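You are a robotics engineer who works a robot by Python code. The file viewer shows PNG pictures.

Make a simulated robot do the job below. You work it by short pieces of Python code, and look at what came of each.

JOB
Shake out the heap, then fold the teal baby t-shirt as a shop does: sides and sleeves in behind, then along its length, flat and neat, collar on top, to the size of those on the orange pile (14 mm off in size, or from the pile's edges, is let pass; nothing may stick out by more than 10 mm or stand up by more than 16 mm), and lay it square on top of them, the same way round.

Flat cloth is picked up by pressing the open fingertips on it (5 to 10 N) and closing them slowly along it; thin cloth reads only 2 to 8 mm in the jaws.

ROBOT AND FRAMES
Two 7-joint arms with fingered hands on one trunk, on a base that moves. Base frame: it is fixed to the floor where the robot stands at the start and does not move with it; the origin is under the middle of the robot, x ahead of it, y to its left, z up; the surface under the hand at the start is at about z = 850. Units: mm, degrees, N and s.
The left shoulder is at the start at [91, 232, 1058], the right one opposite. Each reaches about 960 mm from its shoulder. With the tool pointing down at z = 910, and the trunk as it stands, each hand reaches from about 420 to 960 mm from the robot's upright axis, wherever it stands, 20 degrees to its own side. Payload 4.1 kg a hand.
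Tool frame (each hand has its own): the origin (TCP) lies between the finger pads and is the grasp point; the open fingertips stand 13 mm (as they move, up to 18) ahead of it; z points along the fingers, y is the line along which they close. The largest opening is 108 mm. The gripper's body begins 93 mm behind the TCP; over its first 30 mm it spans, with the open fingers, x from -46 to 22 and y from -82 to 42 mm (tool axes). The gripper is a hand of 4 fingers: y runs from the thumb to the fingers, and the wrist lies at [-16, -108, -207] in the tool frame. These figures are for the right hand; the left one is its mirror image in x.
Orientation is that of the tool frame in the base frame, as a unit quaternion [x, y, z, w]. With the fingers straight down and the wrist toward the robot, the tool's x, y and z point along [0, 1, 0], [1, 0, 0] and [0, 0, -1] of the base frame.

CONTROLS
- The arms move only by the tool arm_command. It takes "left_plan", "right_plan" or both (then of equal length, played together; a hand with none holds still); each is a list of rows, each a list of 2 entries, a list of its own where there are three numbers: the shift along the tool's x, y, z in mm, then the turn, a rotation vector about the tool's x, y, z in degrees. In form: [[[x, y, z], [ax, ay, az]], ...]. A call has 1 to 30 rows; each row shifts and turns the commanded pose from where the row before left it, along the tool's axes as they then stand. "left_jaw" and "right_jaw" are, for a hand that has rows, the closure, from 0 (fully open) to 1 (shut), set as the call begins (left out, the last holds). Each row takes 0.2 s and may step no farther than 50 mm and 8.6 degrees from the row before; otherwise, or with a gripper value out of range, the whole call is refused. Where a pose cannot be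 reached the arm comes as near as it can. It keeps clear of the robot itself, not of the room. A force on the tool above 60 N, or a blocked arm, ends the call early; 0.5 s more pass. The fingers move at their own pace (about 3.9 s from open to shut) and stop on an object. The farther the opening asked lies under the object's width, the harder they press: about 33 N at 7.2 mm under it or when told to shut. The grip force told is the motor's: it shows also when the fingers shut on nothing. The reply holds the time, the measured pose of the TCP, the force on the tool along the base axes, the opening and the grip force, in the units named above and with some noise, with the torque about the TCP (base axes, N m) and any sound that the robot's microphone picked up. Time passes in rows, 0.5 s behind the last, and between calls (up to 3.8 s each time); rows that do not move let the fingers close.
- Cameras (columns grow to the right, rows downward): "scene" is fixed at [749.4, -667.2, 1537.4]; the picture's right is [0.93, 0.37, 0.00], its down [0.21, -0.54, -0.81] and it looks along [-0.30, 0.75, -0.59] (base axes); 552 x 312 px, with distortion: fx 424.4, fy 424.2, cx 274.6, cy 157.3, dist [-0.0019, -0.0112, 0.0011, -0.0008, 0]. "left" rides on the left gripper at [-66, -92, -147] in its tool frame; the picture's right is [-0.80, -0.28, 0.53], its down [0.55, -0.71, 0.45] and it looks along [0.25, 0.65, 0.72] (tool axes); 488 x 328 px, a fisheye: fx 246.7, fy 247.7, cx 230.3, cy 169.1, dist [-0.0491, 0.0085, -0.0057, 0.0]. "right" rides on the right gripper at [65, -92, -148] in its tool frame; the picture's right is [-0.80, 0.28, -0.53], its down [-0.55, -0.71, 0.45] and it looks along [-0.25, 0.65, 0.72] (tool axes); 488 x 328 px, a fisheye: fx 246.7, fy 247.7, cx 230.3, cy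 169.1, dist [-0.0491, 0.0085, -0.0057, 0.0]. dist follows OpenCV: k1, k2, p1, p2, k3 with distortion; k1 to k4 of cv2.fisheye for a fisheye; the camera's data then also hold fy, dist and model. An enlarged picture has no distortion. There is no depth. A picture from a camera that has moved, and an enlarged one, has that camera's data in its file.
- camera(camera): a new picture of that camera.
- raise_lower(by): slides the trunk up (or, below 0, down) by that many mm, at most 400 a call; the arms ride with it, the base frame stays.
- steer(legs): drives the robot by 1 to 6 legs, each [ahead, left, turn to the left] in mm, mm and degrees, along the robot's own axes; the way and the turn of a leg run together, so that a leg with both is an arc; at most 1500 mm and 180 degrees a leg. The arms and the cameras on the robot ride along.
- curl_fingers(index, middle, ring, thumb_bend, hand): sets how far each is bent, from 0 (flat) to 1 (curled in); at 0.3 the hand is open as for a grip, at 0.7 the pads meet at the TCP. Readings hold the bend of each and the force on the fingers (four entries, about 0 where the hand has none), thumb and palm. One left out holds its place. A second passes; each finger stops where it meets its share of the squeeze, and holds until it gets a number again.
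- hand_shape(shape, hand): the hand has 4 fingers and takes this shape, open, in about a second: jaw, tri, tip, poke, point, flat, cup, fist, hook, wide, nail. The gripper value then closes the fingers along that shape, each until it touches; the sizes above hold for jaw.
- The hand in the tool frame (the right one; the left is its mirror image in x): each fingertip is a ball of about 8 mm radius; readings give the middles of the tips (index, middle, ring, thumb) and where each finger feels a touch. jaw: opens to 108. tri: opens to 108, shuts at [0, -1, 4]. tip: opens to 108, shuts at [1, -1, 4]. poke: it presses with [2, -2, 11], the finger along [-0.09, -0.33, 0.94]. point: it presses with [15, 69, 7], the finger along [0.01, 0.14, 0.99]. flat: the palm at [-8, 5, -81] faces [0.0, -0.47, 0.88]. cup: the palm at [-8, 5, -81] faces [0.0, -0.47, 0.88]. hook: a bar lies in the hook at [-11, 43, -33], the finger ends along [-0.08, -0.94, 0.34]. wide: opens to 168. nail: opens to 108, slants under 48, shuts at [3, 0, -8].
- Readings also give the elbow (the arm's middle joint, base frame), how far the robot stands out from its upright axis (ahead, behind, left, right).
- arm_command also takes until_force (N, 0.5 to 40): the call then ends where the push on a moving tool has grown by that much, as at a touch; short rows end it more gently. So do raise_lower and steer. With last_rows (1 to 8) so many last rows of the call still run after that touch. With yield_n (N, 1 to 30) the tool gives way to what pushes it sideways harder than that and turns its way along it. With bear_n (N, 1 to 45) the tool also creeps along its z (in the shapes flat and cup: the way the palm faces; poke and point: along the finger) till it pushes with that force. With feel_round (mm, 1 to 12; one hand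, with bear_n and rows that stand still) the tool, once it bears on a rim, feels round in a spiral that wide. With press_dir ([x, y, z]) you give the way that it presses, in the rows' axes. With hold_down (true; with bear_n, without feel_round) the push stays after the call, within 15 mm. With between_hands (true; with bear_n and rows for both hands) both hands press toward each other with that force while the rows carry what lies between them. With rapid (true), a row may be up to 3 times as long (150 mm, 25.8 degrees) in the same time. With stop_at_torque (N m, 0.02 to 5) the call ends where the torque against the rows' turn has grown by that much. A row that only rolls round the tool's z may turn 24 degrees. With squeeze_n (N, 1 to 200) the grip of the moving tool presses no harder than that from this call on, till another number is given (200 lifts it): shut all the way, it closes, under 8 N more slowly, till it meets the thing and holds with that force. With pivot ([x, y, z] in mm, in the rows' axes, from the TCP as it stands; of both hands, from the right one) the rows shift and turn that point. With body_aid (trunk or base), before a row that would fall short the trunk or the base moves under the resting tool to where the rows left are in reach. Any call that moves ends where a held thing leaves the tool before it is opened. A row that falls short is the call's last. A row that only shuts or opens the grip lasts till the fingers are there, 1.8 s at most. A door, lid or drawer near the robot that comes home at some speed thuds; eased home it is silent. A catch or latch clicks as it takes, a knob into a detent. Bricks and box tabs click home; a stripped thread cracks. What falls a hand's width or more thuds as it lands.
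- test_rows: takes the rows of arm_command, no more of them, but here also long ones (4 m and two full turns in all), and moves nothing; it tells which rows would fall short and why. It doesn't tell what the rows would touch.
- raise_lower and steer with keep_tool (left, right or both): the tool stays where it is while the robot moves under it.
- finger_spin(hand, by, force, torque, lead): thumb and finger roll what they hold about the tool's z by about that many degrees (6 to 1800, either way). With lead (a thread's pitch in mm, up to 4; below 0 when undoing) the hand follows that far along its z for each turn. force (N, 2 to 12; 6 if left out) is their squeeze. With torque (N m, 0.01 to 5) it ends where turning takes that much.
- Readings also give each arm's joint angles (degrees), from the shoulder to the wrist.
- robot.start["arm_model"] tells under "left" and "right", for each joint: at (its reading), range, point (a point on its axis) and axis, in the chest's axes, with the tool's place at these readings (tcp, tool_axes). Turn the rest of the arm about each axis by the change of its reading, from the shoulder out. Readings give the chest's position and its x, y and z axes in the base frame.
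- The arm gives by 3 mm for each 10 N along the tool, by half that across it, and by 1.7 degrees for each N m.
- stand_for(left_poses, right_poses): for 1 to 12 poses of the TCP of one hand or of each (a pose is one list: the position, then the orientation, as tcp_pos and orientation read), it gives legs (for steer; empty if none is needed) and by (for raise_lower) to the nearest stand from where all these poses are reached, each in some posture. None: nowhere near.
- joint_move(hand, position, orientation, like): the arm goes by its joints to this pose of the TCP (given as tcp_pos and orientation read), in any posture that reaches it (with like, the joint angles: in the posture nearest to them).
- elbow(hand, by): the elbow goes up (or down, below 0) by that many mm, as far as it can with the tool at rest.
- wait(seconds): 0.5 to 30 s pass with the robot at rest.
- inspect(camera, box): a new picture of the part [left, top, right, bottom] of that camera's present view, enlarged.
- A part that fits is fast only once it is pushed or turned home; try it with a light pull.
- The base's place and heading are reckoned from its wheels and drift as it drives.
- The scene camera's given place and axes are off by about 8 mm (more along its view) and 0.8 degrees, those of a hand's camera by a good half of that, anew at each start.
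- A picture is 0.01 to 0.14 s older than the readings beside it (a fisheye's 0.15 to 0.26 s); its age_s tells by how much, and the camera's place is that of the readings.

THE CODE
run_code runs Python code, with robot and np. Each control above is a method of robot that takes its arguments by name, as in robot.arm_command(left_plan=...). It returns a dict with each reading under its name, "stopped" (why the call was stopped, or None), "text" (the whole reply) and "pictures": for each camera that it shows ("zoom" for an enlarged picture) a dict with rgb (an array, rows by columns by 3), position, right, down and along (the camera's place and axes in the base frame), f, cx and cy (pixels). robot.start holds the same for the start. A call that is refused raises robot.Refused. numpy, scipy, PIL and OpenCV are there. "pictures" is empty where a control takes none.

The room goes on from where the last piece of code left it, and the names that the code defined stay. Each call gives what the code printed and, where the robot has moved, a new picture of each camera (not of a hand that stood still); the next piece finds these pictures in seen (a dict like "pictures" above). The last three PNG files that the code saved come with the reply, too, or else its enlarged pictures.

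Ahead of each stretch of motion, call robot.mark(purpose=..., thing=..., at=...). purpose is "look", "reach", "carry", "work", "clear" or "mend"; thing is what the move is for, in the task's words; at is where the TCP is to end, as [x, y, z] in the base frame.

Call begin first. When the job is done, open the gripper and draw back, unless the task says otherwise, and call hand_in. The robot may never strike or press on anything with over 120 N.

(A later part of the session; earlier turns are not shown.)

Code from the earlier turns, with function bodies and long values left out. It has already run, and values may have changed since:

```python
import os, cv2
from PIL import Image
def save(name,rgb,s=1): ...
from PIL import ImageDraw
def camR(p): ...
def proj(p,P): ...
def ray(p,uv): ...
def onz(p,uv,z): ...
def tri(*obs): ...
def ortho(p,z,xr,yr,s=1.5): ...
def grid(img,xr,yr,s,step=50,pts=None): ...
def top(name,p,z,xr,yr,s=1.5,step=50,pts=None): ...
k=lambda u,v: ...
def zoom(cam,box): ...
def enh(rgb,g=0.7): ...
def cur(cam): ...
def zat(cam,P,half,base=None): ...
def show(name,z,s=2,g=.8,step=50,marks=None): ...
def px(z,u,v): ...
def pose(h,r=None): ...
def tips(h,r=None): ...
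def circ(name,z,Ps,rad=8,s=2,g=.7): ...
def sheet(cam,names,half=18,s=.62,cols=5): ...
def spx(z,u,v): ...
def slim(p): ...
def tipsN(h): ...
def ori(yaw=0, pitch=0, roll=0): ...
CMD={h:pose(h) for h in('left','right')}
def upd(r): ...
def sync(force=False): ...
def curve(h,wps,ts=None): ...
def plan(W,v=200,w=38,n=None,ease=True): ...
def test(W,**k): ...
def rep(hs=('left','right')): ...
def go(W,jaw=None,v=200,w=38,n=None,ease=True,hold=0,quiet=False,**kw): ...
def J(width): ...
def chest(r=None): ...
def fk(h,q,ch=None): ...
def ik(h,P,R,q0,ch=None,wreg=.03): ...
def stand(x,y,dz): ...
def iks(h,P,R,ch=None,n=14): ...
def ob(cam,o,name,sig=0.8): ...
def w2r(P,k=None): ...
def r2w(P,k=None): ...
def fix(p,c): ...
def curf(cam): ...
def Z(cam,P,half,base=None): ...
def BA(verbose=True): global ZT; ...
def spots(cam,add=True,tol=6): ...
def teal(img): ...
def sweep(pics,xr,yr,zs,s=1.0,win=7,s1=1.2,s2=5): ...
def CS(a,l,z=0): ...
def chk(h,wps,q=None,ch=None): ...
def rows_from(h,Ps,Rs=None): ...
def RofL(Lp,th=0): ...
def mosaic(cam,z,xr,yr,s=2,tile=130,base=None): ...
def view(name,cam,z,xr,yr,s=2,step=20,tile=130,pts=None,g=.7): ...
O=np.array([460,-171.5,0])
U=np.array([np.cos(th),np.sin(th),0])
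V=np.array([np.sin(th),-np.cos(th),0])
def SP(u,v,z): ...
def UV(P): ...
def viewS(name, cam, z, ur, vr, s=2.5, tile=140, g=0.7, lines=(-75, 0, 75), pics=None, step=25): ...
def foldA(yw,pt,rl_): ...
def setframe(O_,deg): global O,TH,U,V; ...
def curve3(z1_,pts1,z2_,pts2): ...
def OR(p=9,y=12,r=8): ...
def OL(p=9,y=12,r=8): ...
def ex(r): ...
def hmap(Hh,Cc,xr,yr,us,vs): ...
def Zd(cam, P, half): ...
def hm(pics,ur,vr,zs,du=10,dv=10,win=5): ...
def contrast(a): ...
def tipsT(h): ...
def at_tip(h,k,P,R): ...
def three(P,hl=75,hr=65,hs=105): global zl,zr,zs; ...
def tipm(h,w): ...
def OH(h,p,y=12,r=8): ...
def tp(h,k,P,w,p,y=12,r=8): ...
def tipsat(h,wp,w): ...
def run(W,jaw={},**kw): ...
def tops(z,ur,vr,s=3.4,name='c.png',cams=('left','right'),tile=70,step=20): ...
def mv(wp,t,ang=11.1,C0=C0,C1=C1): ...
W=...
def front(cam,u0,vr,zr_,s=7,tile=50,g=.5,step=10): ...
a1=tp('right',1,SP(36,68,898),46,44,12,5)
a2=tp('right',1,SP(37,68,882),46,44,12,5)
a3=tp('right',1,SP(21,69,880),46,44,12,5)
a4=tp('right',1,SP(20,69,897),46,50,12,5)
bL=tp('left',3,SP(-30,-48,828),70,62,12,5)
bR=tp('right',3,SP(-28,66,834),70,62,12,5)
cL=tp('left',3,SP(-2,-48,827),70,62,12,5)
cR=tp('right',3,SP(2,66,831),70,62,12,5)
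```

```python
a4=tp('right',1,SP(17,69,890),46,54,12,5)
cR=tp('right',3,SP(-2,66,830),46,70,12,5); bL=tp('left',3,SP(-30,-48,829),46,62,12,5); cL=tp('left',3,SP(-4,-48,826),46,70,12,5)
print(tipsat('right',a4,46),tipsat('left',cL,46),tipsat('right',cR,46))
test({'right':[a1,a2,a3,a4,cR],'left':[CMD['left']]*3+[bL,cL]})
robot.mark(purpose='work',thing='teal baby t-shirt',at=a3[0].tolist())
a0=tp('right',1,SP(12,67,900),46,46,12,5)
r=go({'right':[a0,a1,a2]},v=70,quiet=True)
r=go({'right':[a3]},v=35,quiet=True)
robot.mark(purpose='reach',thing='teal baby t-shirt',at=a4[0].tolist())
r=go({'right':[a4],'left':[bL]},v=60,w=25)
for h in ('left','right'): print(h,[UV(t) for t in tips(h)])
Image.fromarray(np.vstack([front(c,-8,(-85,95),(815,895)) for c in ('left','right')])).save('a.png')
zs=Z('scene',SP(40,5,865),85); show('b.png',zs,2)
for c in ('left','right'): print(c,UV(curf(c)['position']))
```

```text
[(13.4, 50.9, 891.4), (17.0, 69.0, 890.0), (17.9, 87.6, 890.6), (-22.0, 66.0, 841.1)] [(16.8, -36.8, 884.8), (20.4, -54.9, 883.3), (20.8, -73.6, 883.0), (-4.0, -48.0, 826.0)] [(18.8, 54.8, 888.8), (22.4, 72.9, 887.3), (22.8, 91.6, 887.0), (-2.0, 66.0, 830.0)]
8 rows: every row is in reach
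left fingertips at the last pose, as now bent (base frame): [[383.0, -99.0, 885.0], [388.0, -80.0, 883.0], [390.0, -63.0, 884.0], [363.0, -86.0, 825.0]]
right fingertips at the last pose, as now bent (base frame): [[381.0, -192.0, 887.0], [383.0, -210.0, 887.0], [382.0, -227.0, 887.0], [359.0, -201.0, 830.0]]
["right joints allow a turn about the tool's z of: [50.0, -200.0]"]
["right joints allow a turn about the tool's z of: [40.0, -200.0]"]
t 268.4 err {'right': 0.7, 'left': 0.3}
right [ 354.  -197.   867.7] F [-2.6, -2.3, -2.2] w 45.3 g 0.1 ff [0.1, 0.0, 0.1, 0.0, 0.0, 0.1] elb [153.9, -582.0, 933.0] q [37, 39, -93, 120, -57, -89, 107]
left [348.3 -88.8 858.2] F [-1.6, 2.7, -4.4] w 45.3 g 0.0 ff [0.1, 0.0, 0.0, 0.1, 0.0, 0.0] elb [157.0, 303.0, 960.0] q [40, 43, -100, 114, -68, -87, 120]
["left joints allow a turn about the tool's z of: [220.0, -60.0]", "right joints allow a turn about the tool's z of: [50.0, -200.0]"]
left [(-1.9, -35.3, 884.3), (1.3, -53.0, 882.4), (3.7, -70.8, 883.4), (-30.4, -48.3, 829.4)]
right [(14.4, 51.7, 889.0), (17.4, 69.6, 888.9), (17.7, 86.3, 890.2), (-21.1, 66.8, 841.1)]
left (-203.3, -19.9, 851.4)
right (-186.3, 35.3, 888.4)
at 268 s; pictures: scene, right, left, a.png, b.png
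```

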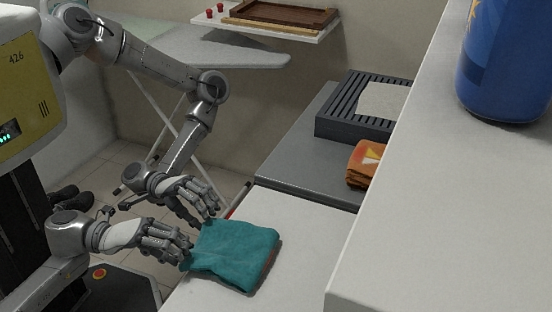

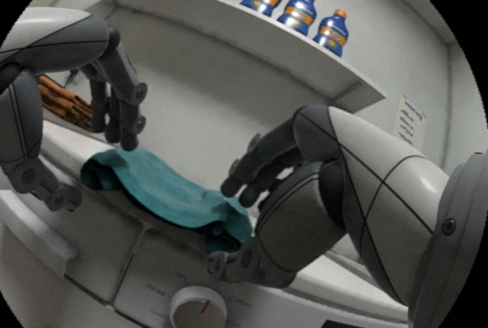

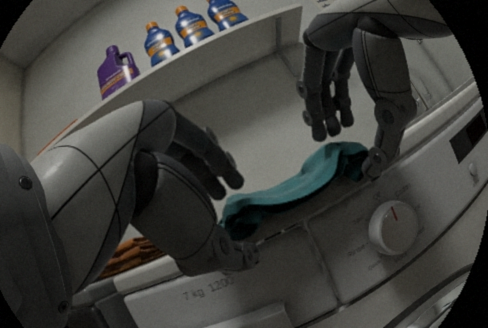

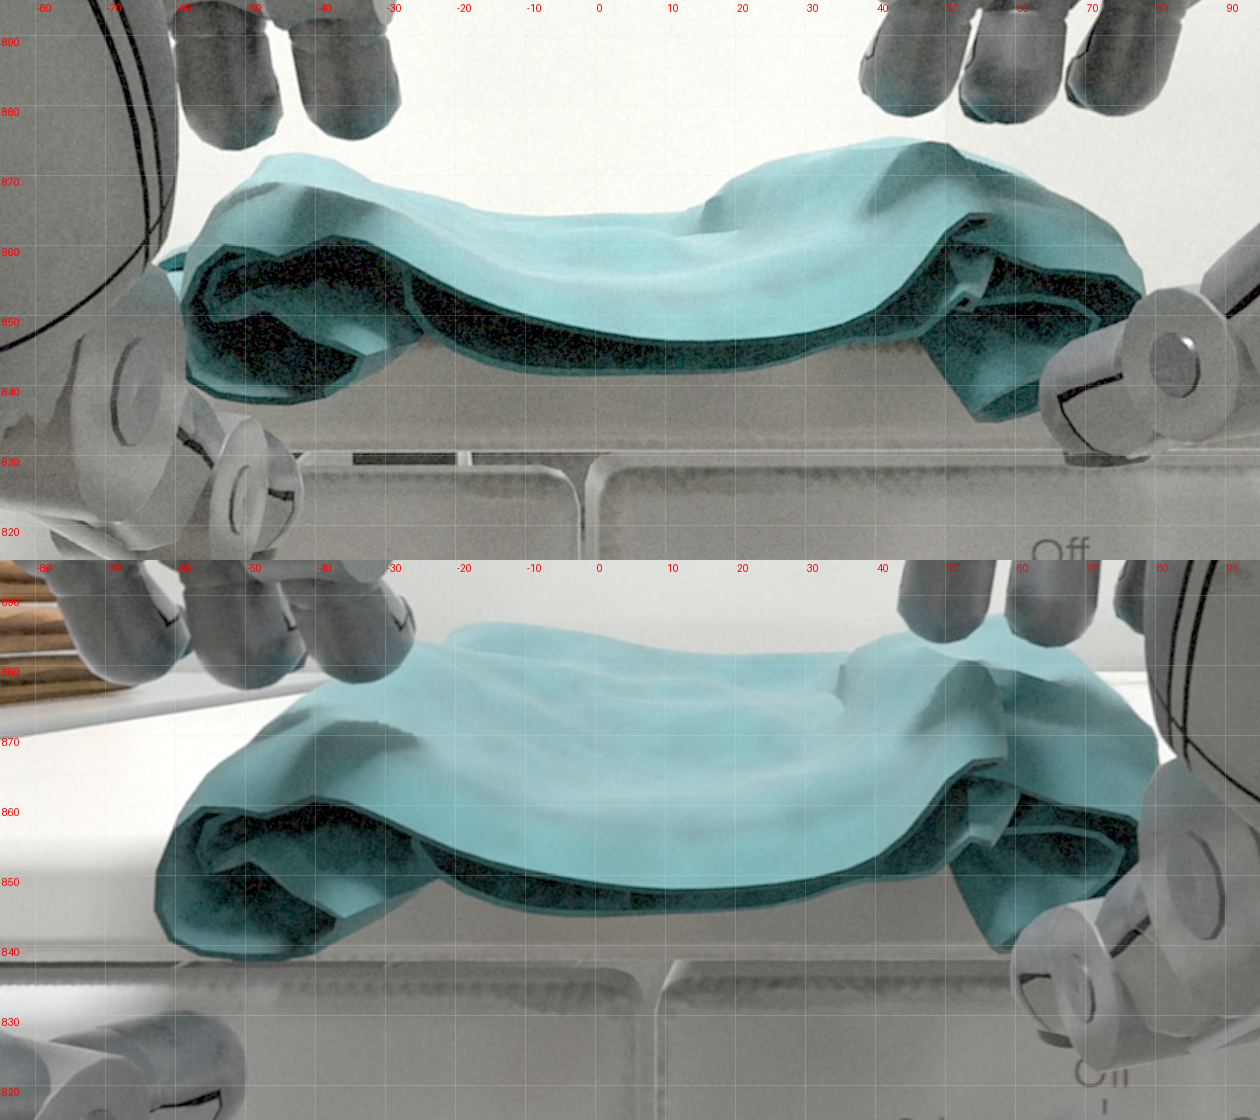

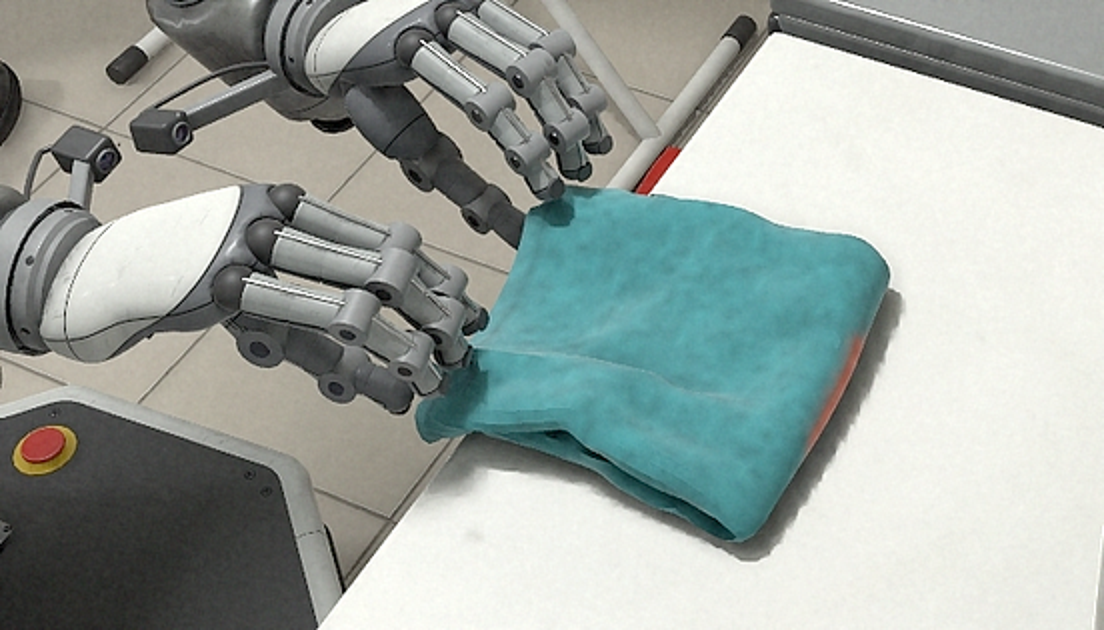

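```python
sync(True)
a1=tp('right',1,SP(36,66,890),46,46,12,5); a2=tp('right',1,SP(36,66,871),46,40,12,5); a3=tp('right',1,SP(20,67,869),46,42,12,5); a4=tp('right',1,SP(17,68,886),46,58,12,5)
for a in (a1,a2,a3,a4): print(tipsat('right',a,46))
robot.mark(purpose='work',thing='teal baby t-shirt',at=a3[0].tolist())
r=go({'right':[a1,a2]},v=60,quiet=True)
r=go({'right':[a3]},v=35,quiet=True)
cL=tp('left',3,SP(-3,-48,826),46,70,12,5)
robot.mark(purpose='reach',thing='teal baby t-shirt',at=cL[0].tolist())
r=go({'right':[a4],'left':[cL]},v=50,w=25)
for h in ('left','right'): print(h,[UV(t) for t in tips(h)])
Image.fromarray(np.vstack([front(c,-8,(-85,95),(815,895)) for c in ('left','right')])).save('a.png')
viewS('b.png','scene',860,(-40,190),(-100,110),s=3.6,tile=110,step=20)
for c in ('left','right'): print(c,UV(curf(c)['position']))
```

```text
[(32.4, 47.9, 891.4), (36.0, 66.0, 890.0), (37.2, 84.6, 891.0), (-9.4, 64.8, 846.8)]
[(32.4, 47.9, 872.4), (36.0, 66.0, 871.0), (37.5, 84.6, 872.2), (-13.5, 66.1, 832.6)]
[(16.4, 48.9, 870.4), (20.0, 67.0, 869.0), (21.4, 85.6, 870.1), (-28.2, 66.7, 828.9)]
[(13.4, 49.9, 887.5), (17.0, 68.0, 886.0), (17.8, 86.7, 886.4), (-18.6, 64.0, 834.6)]
["right joints allow a turn about the tool's z of: [90.0, -210.0]"]
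["right joints allow a turn about the tool's z of: [90.0, -200.0]"]
t 272.0 err {'right': 1.1, 'left': 1.0}
right [ 355.7 -194.5  863.6] F [-3.4, -3.0, -2.3] w 45.3 g 0.1 ff [0.0, 0.0, 0.0, 0.1, 0.0, 0.1] elb [150.0, -575.0, 925.0] q [36, 37, -93, 116, -62, -90, 110]
left [372.1 -88.5 856.8] F [-1.3, 4.3, -4.5] w 45.3 g 0.2 ff [0.0, 0.1, 0.0, 0.0, 0.0, 0.1] elb [161.0, 292.0, 955.0] q [40, 41, -99, 106, -75, -87, 127]
["left joints allow a turn about the tool's z of: [240.0, -50.0]", "right joints allow a turn about the tool's z of: [120.0, -200.0]"]
left [(18.2, -37.9, 885.2), (21.5, -55.6, 883.2), (23.6, -73.5, 884.1), (-2.7, -49.1, 826.6)]
right [(14.5, 49.8, 886.5), (16.8, 68.0, 885.1), (17.3, 84.5, 887.3), (-19.2, 63.2, 835.2)]
left (-176.8, -20.1, 825.7)
right (-185.6, 30.4, 871.5)
at 272 s; pictures: scene, right, left, a.png, b.png
```

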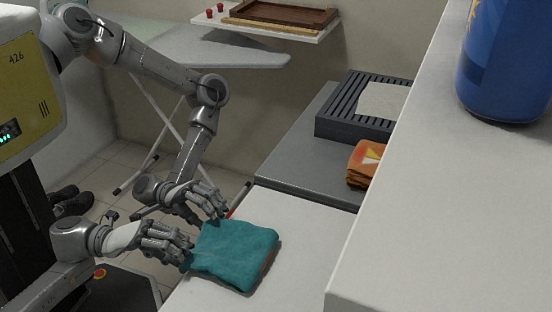

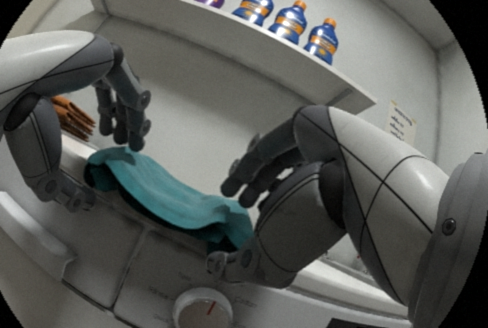

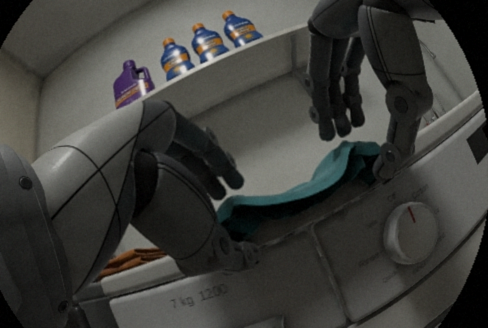

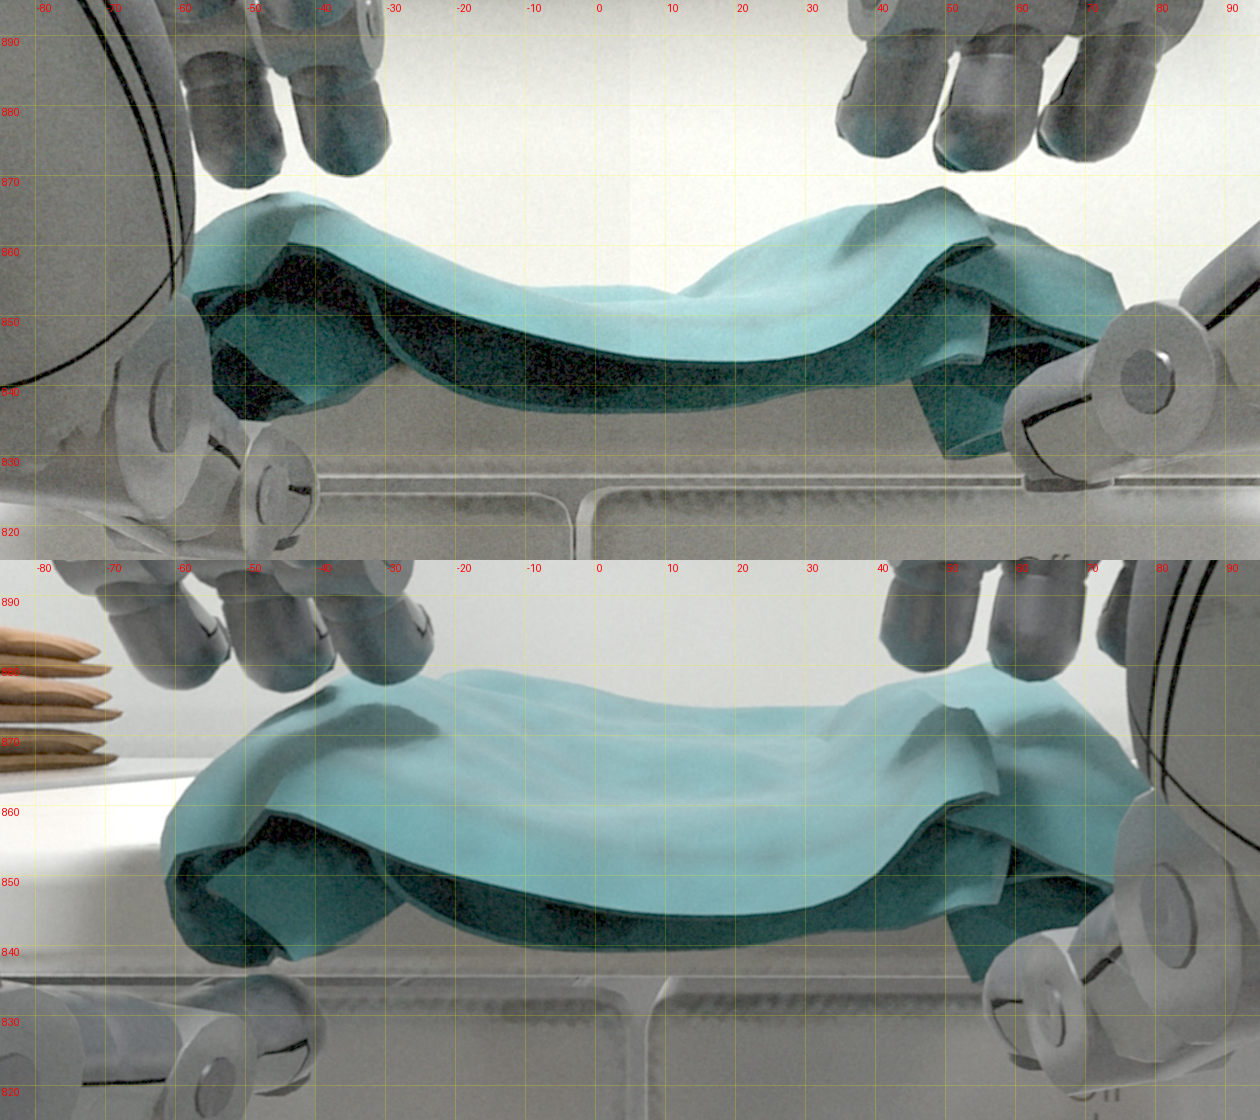

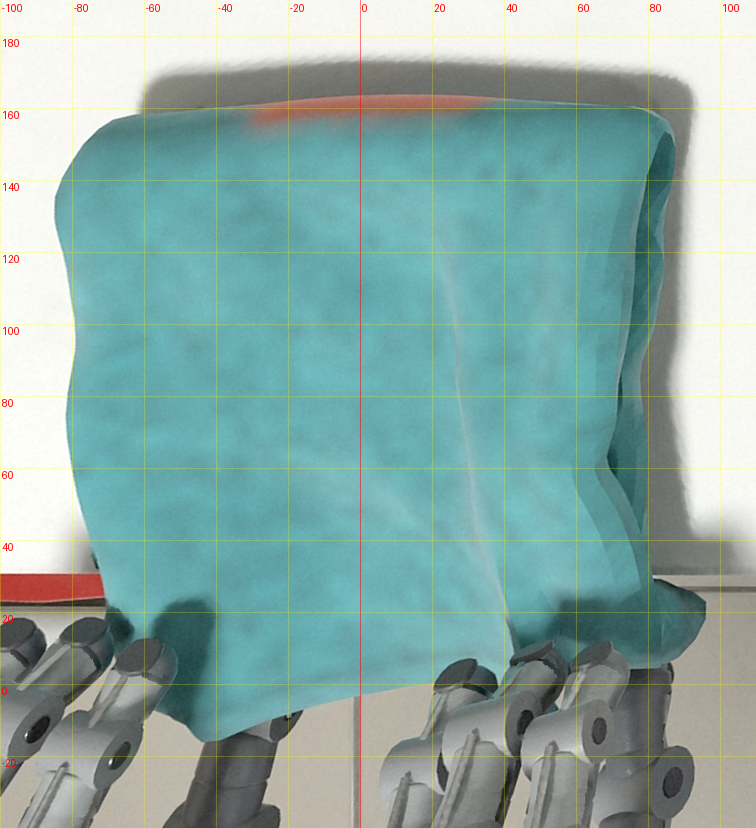

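```python
Image.fromarray(np.hstack([front(c,0,(35,120),(760,880),s=6.5,tile=90) for c in ('left','right')])).save('a.png')
```

```text
at 272 s; pictures: a.png
```

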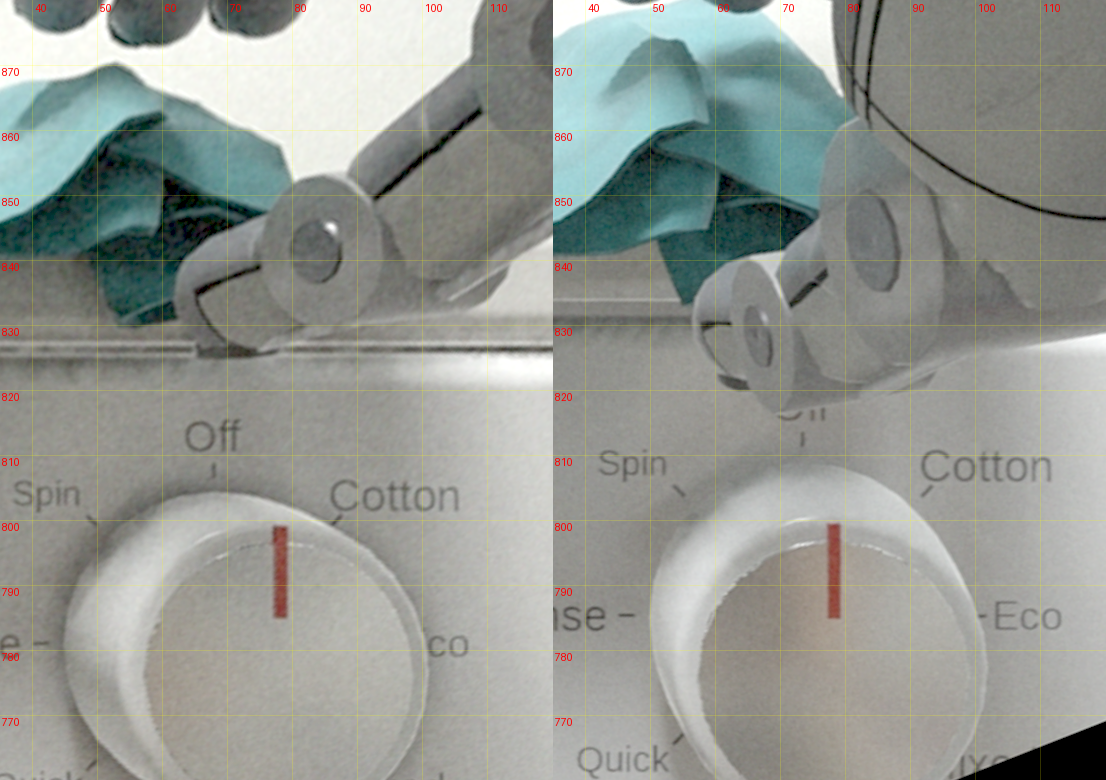

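```python
sync(True)
bR=tp('right',3,SP(-12,70,823),54,68,12,5); cR=tp('right',3,SP(11,71,823),56,74,12,5)
print(tipsat('right',cR,56))
robot.mark(purpose='reach',thing='teal baby t-shirt',at=cR[0].tolist())
r=go({'right':[bR,cR]},jaw={'right':J(56)},v=45,w=20)
print([UV(t) for t in tips('right')])
Image.fromarray(np.vstack([front(c,0,(-85,100),(810,895)) for c in ('left','right')])).save('a.png')
```

```text
[(30.7, 60.4, 892.9), (34.2, 78.5, 891.4), (34.5, 97.1, 890.8), (11.0, 71.0, 823.0)]
t 273.7 err {'right': 0.6}
right [ 378.2 -205.5  858.6] F [-3.9, -3.3, -1.9] w 55.5 g 0.1 ff [0.1, 0.0, 0.0, 0.0, 0.2, 0.0] elb [152.0, -565.0, 920.0] q [36, 36, -94, 101, -77, -92, 121]
["right joints allow a turn about the tool's z of: [50.0, -210.0]"]
[(31.7, 61.7, 892.4), (34.5, 79.4, 890.3), (34.1, 97.1, 891.4), (11.3, 71.9, 821.8)]
at 274 s; pictures: scene, right, a.png
```

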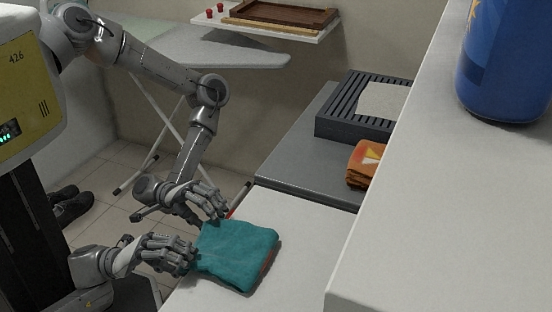

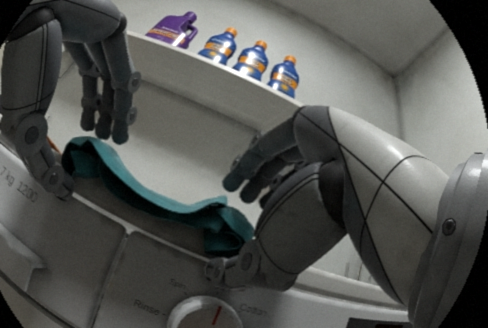

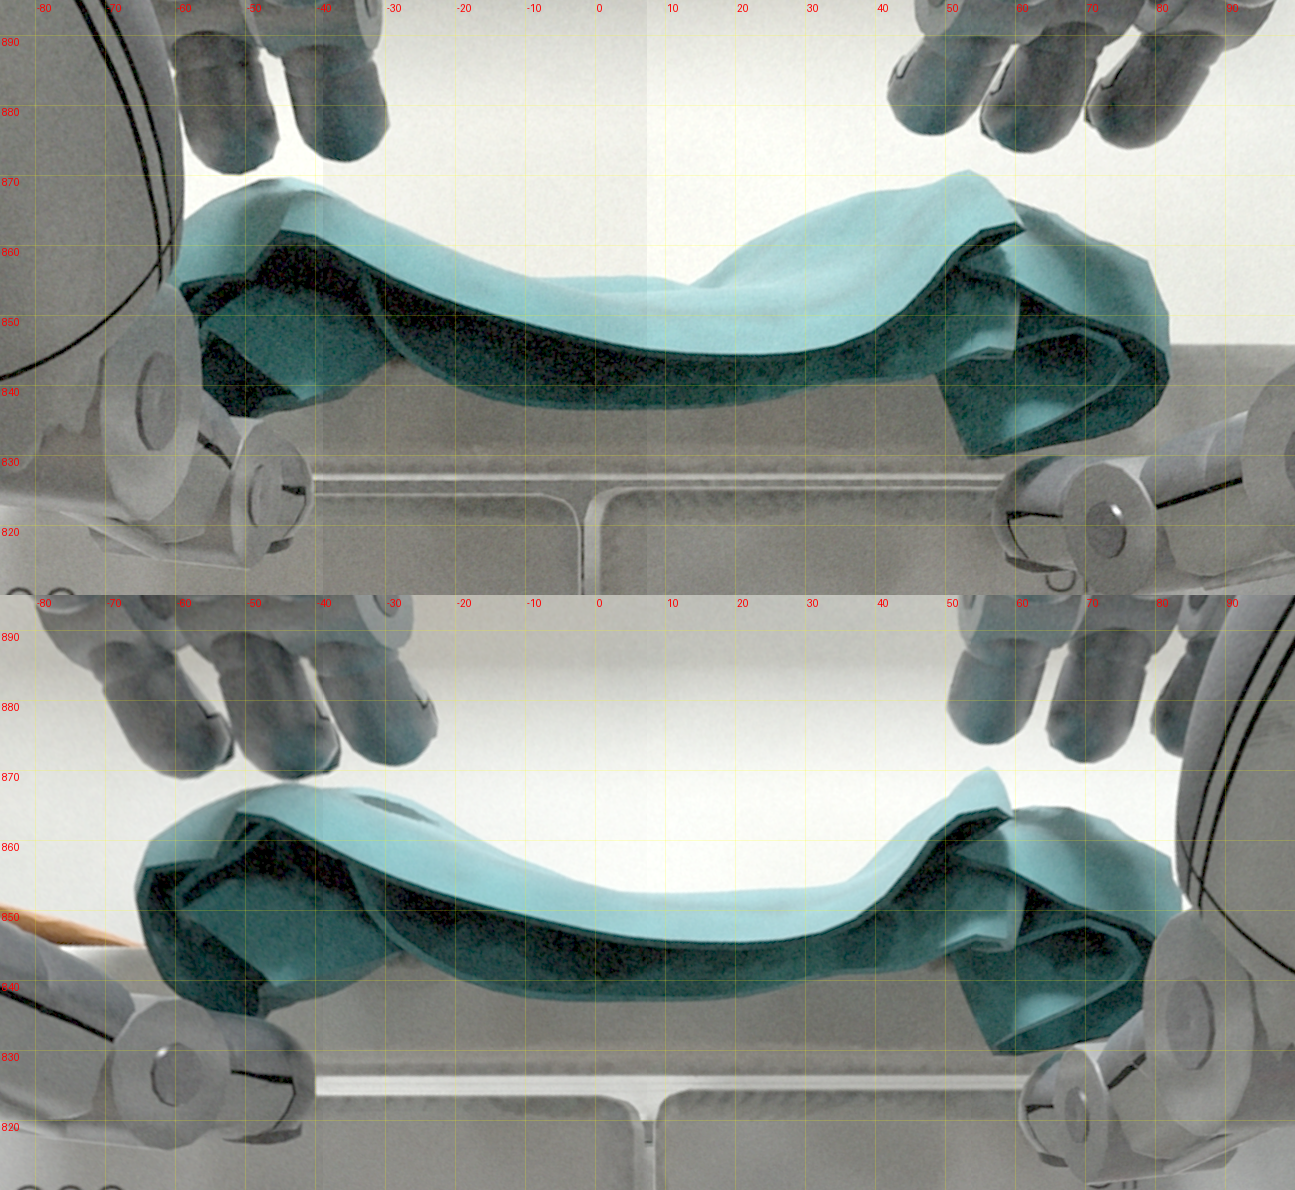

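```python
sync(True)
c1=tp('right',3,SP(14.5,72,823),56,74,12,5)
r=go({'right':[c1]},n=1,quiet=True)
wsR=np.linspace(56,0,11)[1:]; wsL=np.clip(46-np.arange(1,11)*5.6,0,None)
W={'right':[tp('right',3,SP(np.interp(w_,[0,30,56],[11,13.5,14.5]),np.interp(w_,[0,56],[70,72]),np.interp(w_,[0,56],[853,823])),w_,74,12,5) for w_ in wsR],
   'left':[tp('left',3,SP(np.interp(w_,[0,46],[-5,-3]),np.interp(w_,[0,46],[-48,-49]),np.interp(w_,[0,46],[853,826.5])),w_,70,12,5) for w_ in wsL]}
robot.mark(purpose='reach',thing='teal baby t-shirt',at=W['right'][-1][0].tolist())
r=run(W,{'left':1,'right':1})
for h in ('left','right'): print(h,[UV(t) for t in tips(h)])
Image.fromarray(np.vstack([front(c,0,(-85,100),(820,895)) for c in ('left','right')])).save('a.png')
zs=Z('scene',SP(30,5,865),75); show('b.png',zs,2)
```

```text
["right joints allow a turn about the tool's z of: [50.0, -210.0]"]
right [ 369.9 -207.4  862.4] F [-3.0, -3.3, -1.5] w 0.0 g 33.1 ff [0.0, 0.0, 0.0, 0.0, 0.0, 0.1] elb [151.0, -568.0, 922.0] q [36, 36, -94, 103, -77, -93, 121]
left [361.2 -85.3 861.4] F [0.2, 1.7, -3.7] w 0.0 g 33.0 ff [0.0, 0.0, 0.0, 0.0, 0.0, 0.0] elb [155.0, 296.0, 953.0] q [39, 42, -99, 108, -75, -88, 125]
[]
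left [(-1.6, -39.8, 865.2), (2.0, -56.9, 864.3), (-0.0, -75.8, 858.4), (-5.2, -47.5, 851.7)]
right [(12.2, 60.7, 863.2), (18.6, 80.8, 863.2), (16.4, 98.6, 860.9), (9.6, 71.0, 848.6)]
at 277 s; pictures: scene, right, left, a.png, b.png
```

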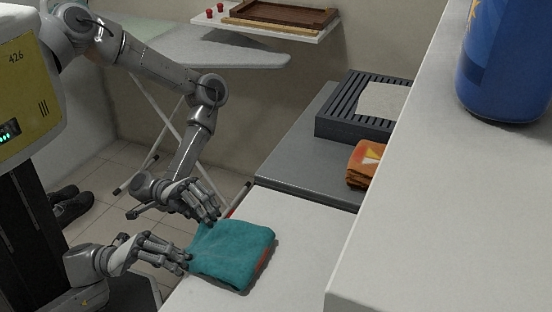

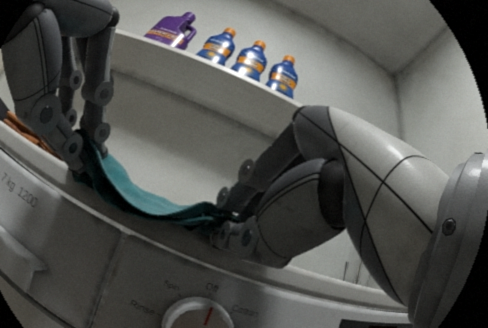

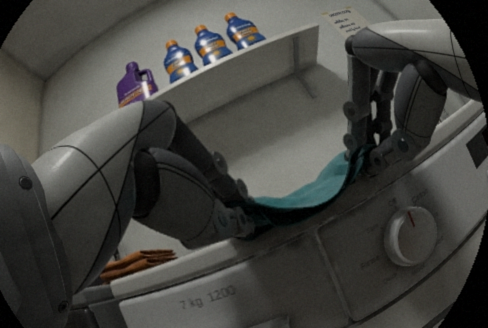

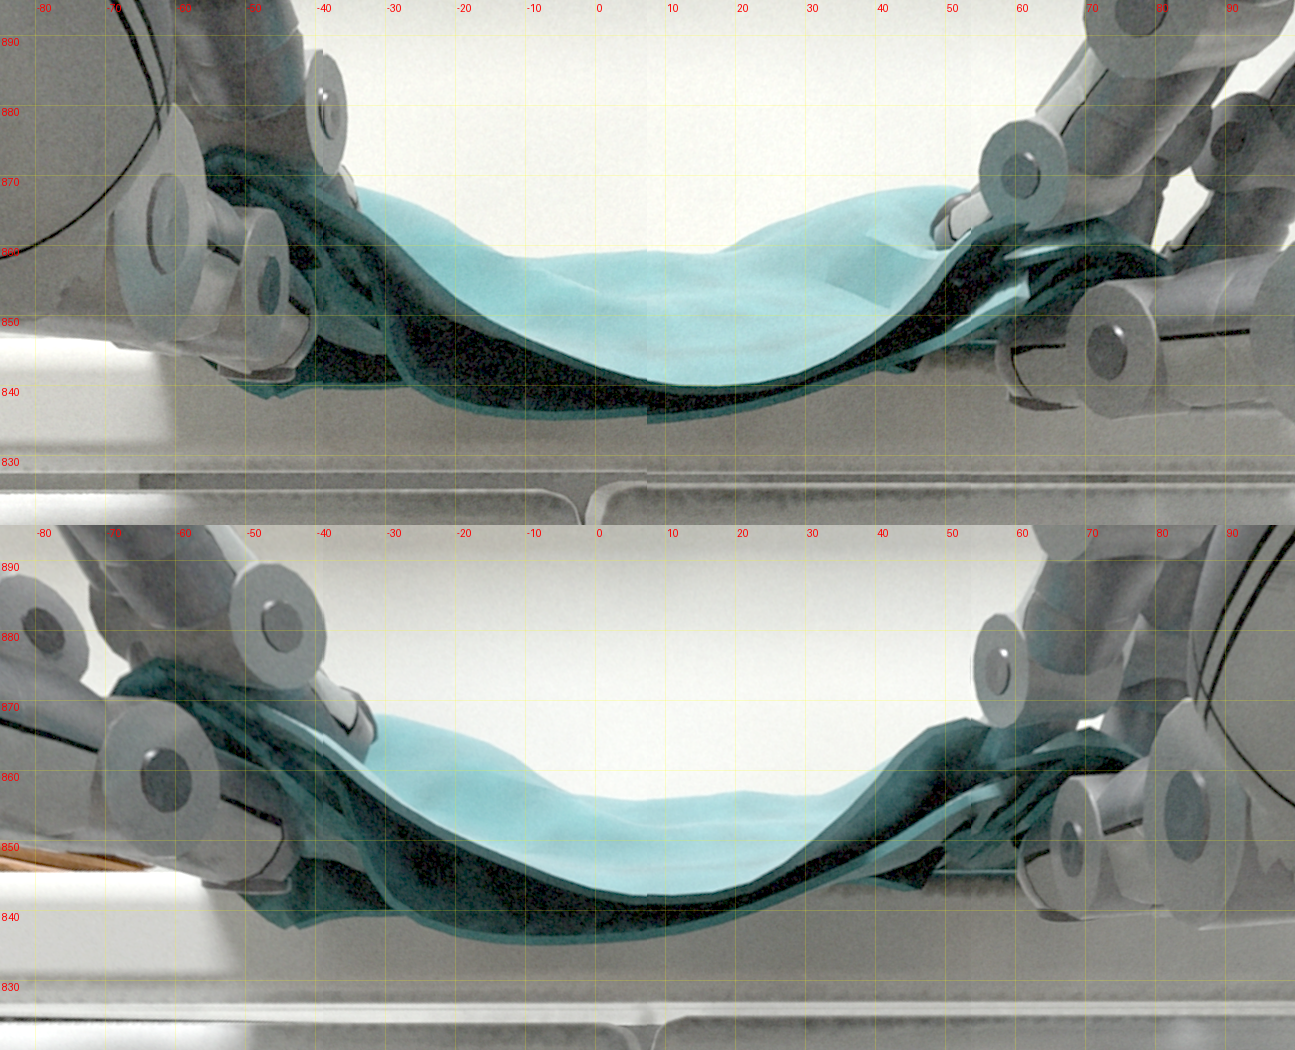

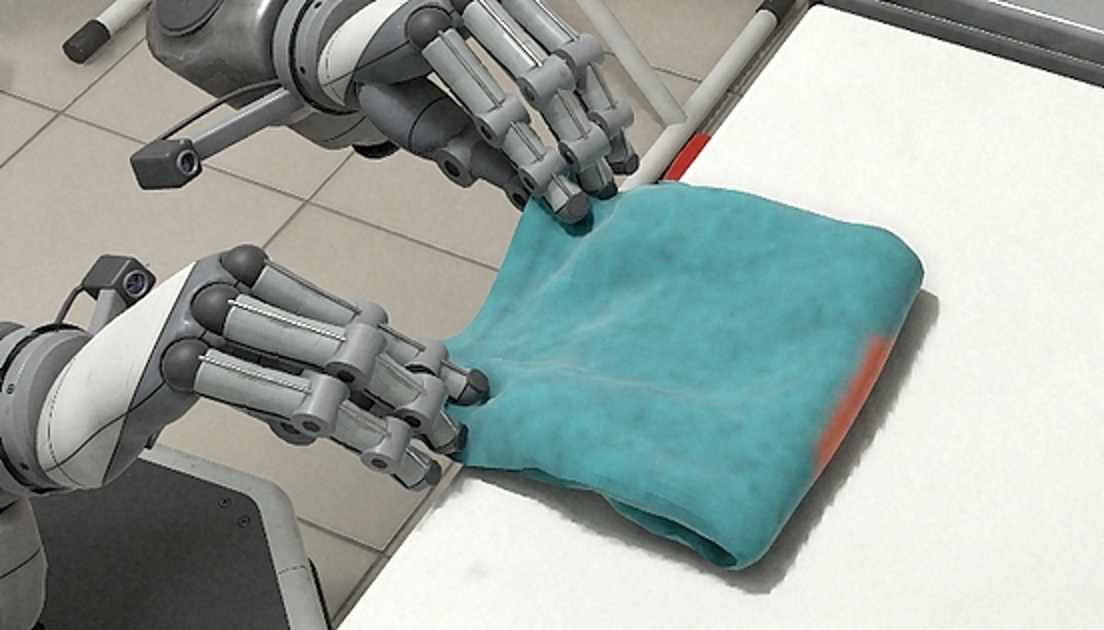

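```python
sync(True)
print(UV(CMD['left'][0]),UV(CMD['right'][0]))
W={'left':[(SP(1,-51,895),OL(60,12,5)),(SP(20,-54,938),OL(46,12,5)),(SP(50,-56,974),OL(32,12,5))],
   'right':[(SP(15,72,892),OR(62,12,5)),(SP(32,70,930),OR(46,12,5)),(SP(60,68,962),OR(32,12,5))]}
test(W)
robot.mark(purpose='work',thing='teal baby t-shirt',at=W['right'][-1][0].tolist())
r=go(W,v=70,w=25)
three(SP(60,5,895),80,80,100)
tops(860,(-30,180),(-100,100))
```

```text
(-5.7, -49.4, 861.4) (10.2, 71.9, 862.4)
7 rows: every row is in reach
left fingertips at the last pose, as now bent (base frame): [[422.0, -94.0, 973.0], [427.0, -78.0, 972.0], [425.0, -56.0, 971.0], [412.0, -82.0, 966.0]]
right fingertips at the last pose, as now bent (base frame): [[425.0, -195.0, 960.0], [428.0, -216.0, 959.0], [425.0, -233.0, 958.0], [413.0, -206.0, 951.0]]
t 280.0 err {'left': 1.0, 'right': 1.0}
left [418.2 -82.  973.8] F [-1.0, 1.1, -3.4] w 0.0 g 33.3 ff [0.0, 0.0, 0.0, 0.0, 0.1, 0.1] elb [220.0, 333.0, 1115.0] q [63, 56, -88, 137, -9, -76, 103]
right [ 420.6 -206.4  961.3] F [-2.3, -1.5, -2.0] w 0.0 g 32.7 ff [0.0, 0.0, 0.0, 0.0, 0.1, 0.0] elb [220.0, -596.0, 1027.0] q [52, 45, -77, 135, -11, -89, 93]
["left joints allow a turn about the tool's z of: [270.0, -40.0]", "right joints allow a turn about the tool's z of: [40.0, -240.0]"]
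at 282 s; pictures: scene, right, left, a.png, b.png, c.png
```

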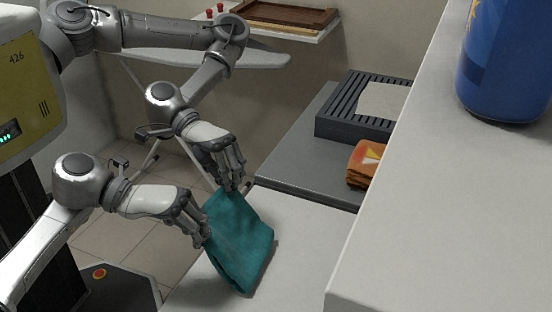

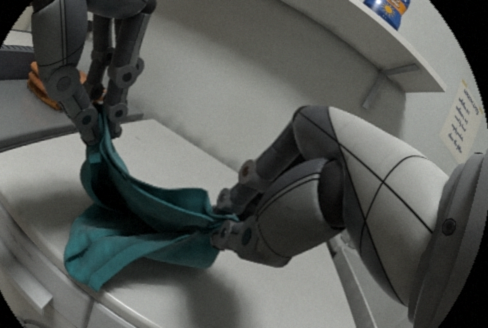

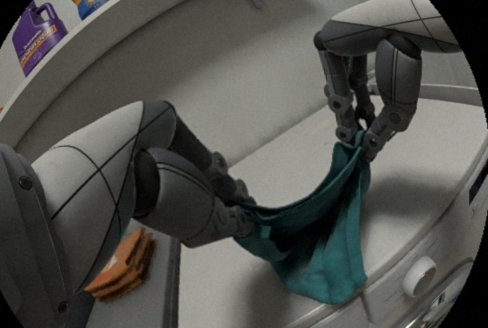

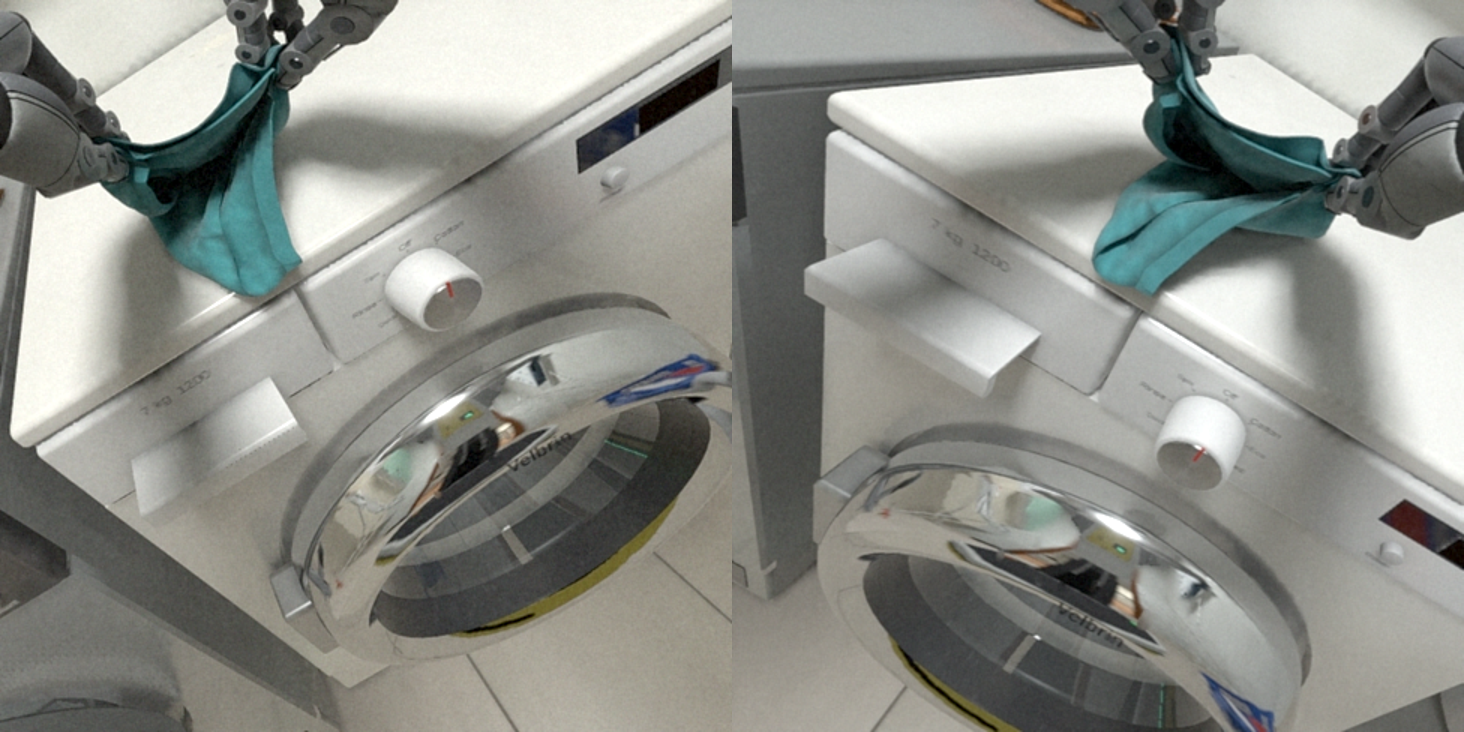

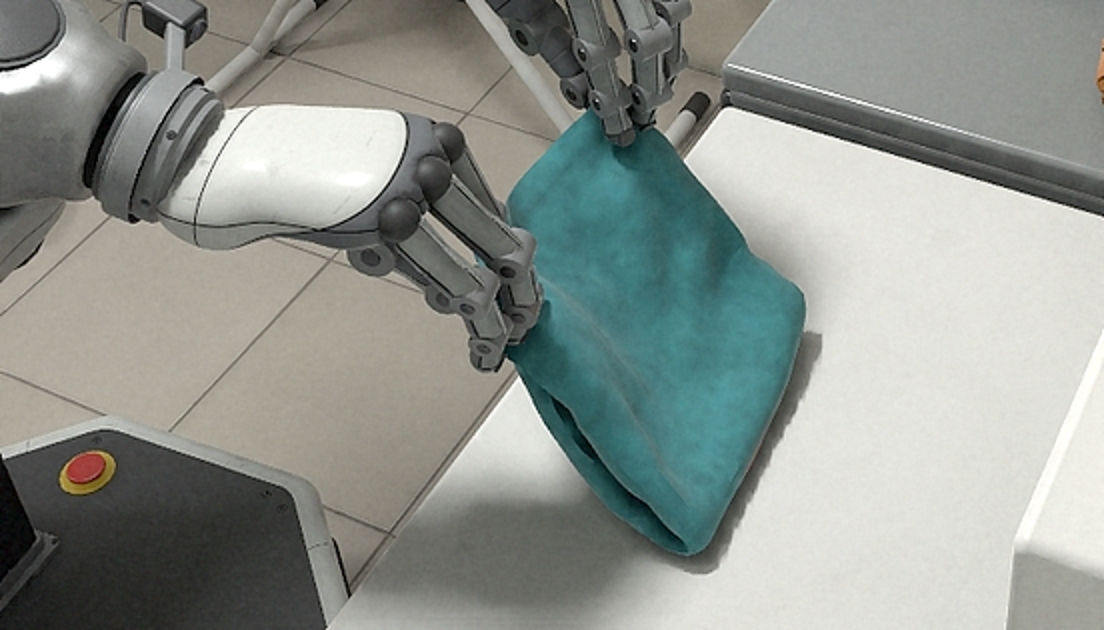

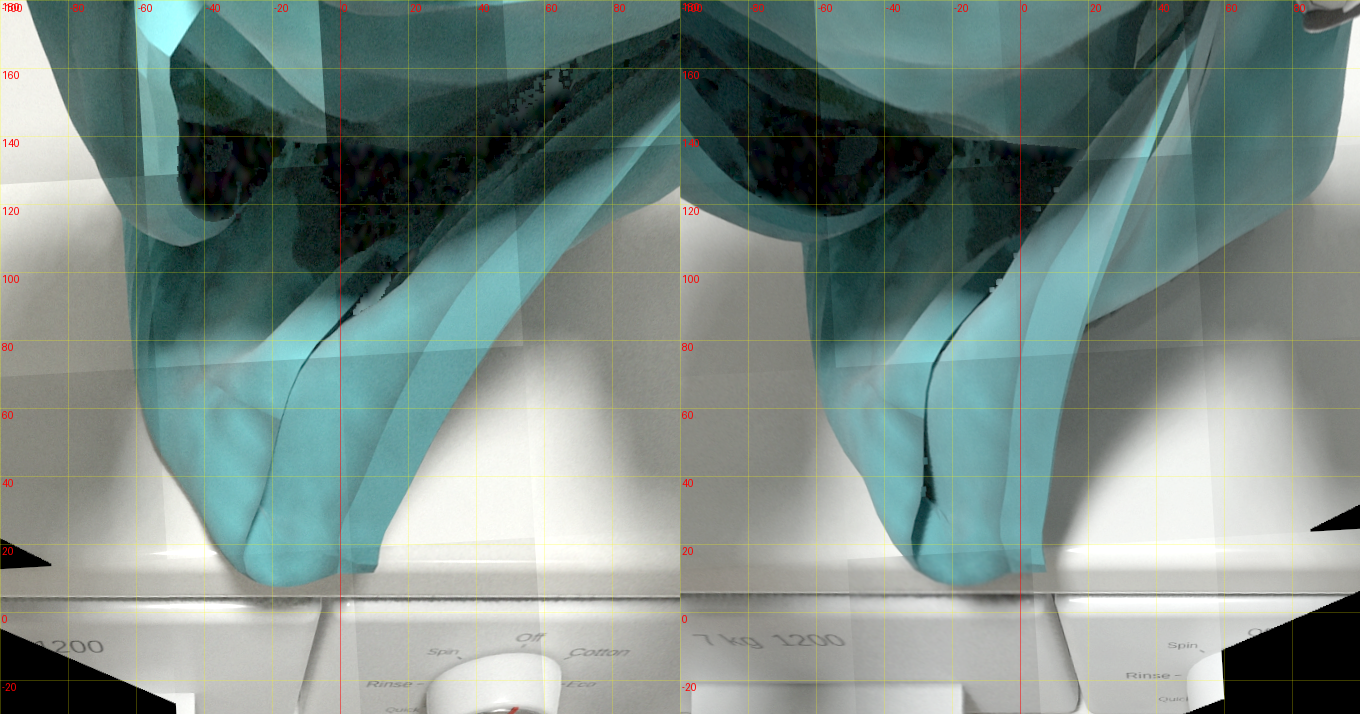

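```python
W={'left':[(SP(20,-54,938),OL(46,12,5)),(SP(1,-53,897),OL(58,12,5)),(SP(-3,-53,886),OL(60,12,5))],
   'right':[(SP(31,69,930),OR(46,12,5)),(SP(14,70,892),OR(60,12,5)),(SP(9,70,866),OR(68,12,5))]}
robot.mark(purpose='mend',thing='teal baby t-shirt',at=W['right'][-1][0].tolist())
r=go(W,v=70,w=25)
Image.fromarray(np.vstack([front(c,5,(-90,100),(825,910),s=6.5) for c in ('left','right')])).save('a.png')
zs=Z('scene',SP(60,5,865),85); show('b.png',zs,2)
```

```text
t 285.8 err {'left': 0.5, 'right': 0.8}
left [364.5 -81.9 885.7] F [-0.4, 2.4, -3.7] w 0.0 g 33.0 ff [0.0, 0.1, 0.0, 0.0, 0.0, 0.0] elb [164.0, 318.0, 983.0] q [42, 47, -98, 119, -64, -84, 118]
right [ 369.5 -205.3  865.5] F [-3.8, -2.0, -1.0] w 0.0 g 33.4 ff [0.1, 0.0, 0.1, 0.1, 0.0, 0.0] elb [151.0, -577.0, 926.0] q [36, 38, -94, 108, -72, -90, 117]
["left joints allow a turn about the tool's z of: [230.0, -130.0]", "right joints allow a turn about the tool's z of: [60.0, -210.0]"]
at 287 s; pictures: scene, right, left, a.png, b.png
```

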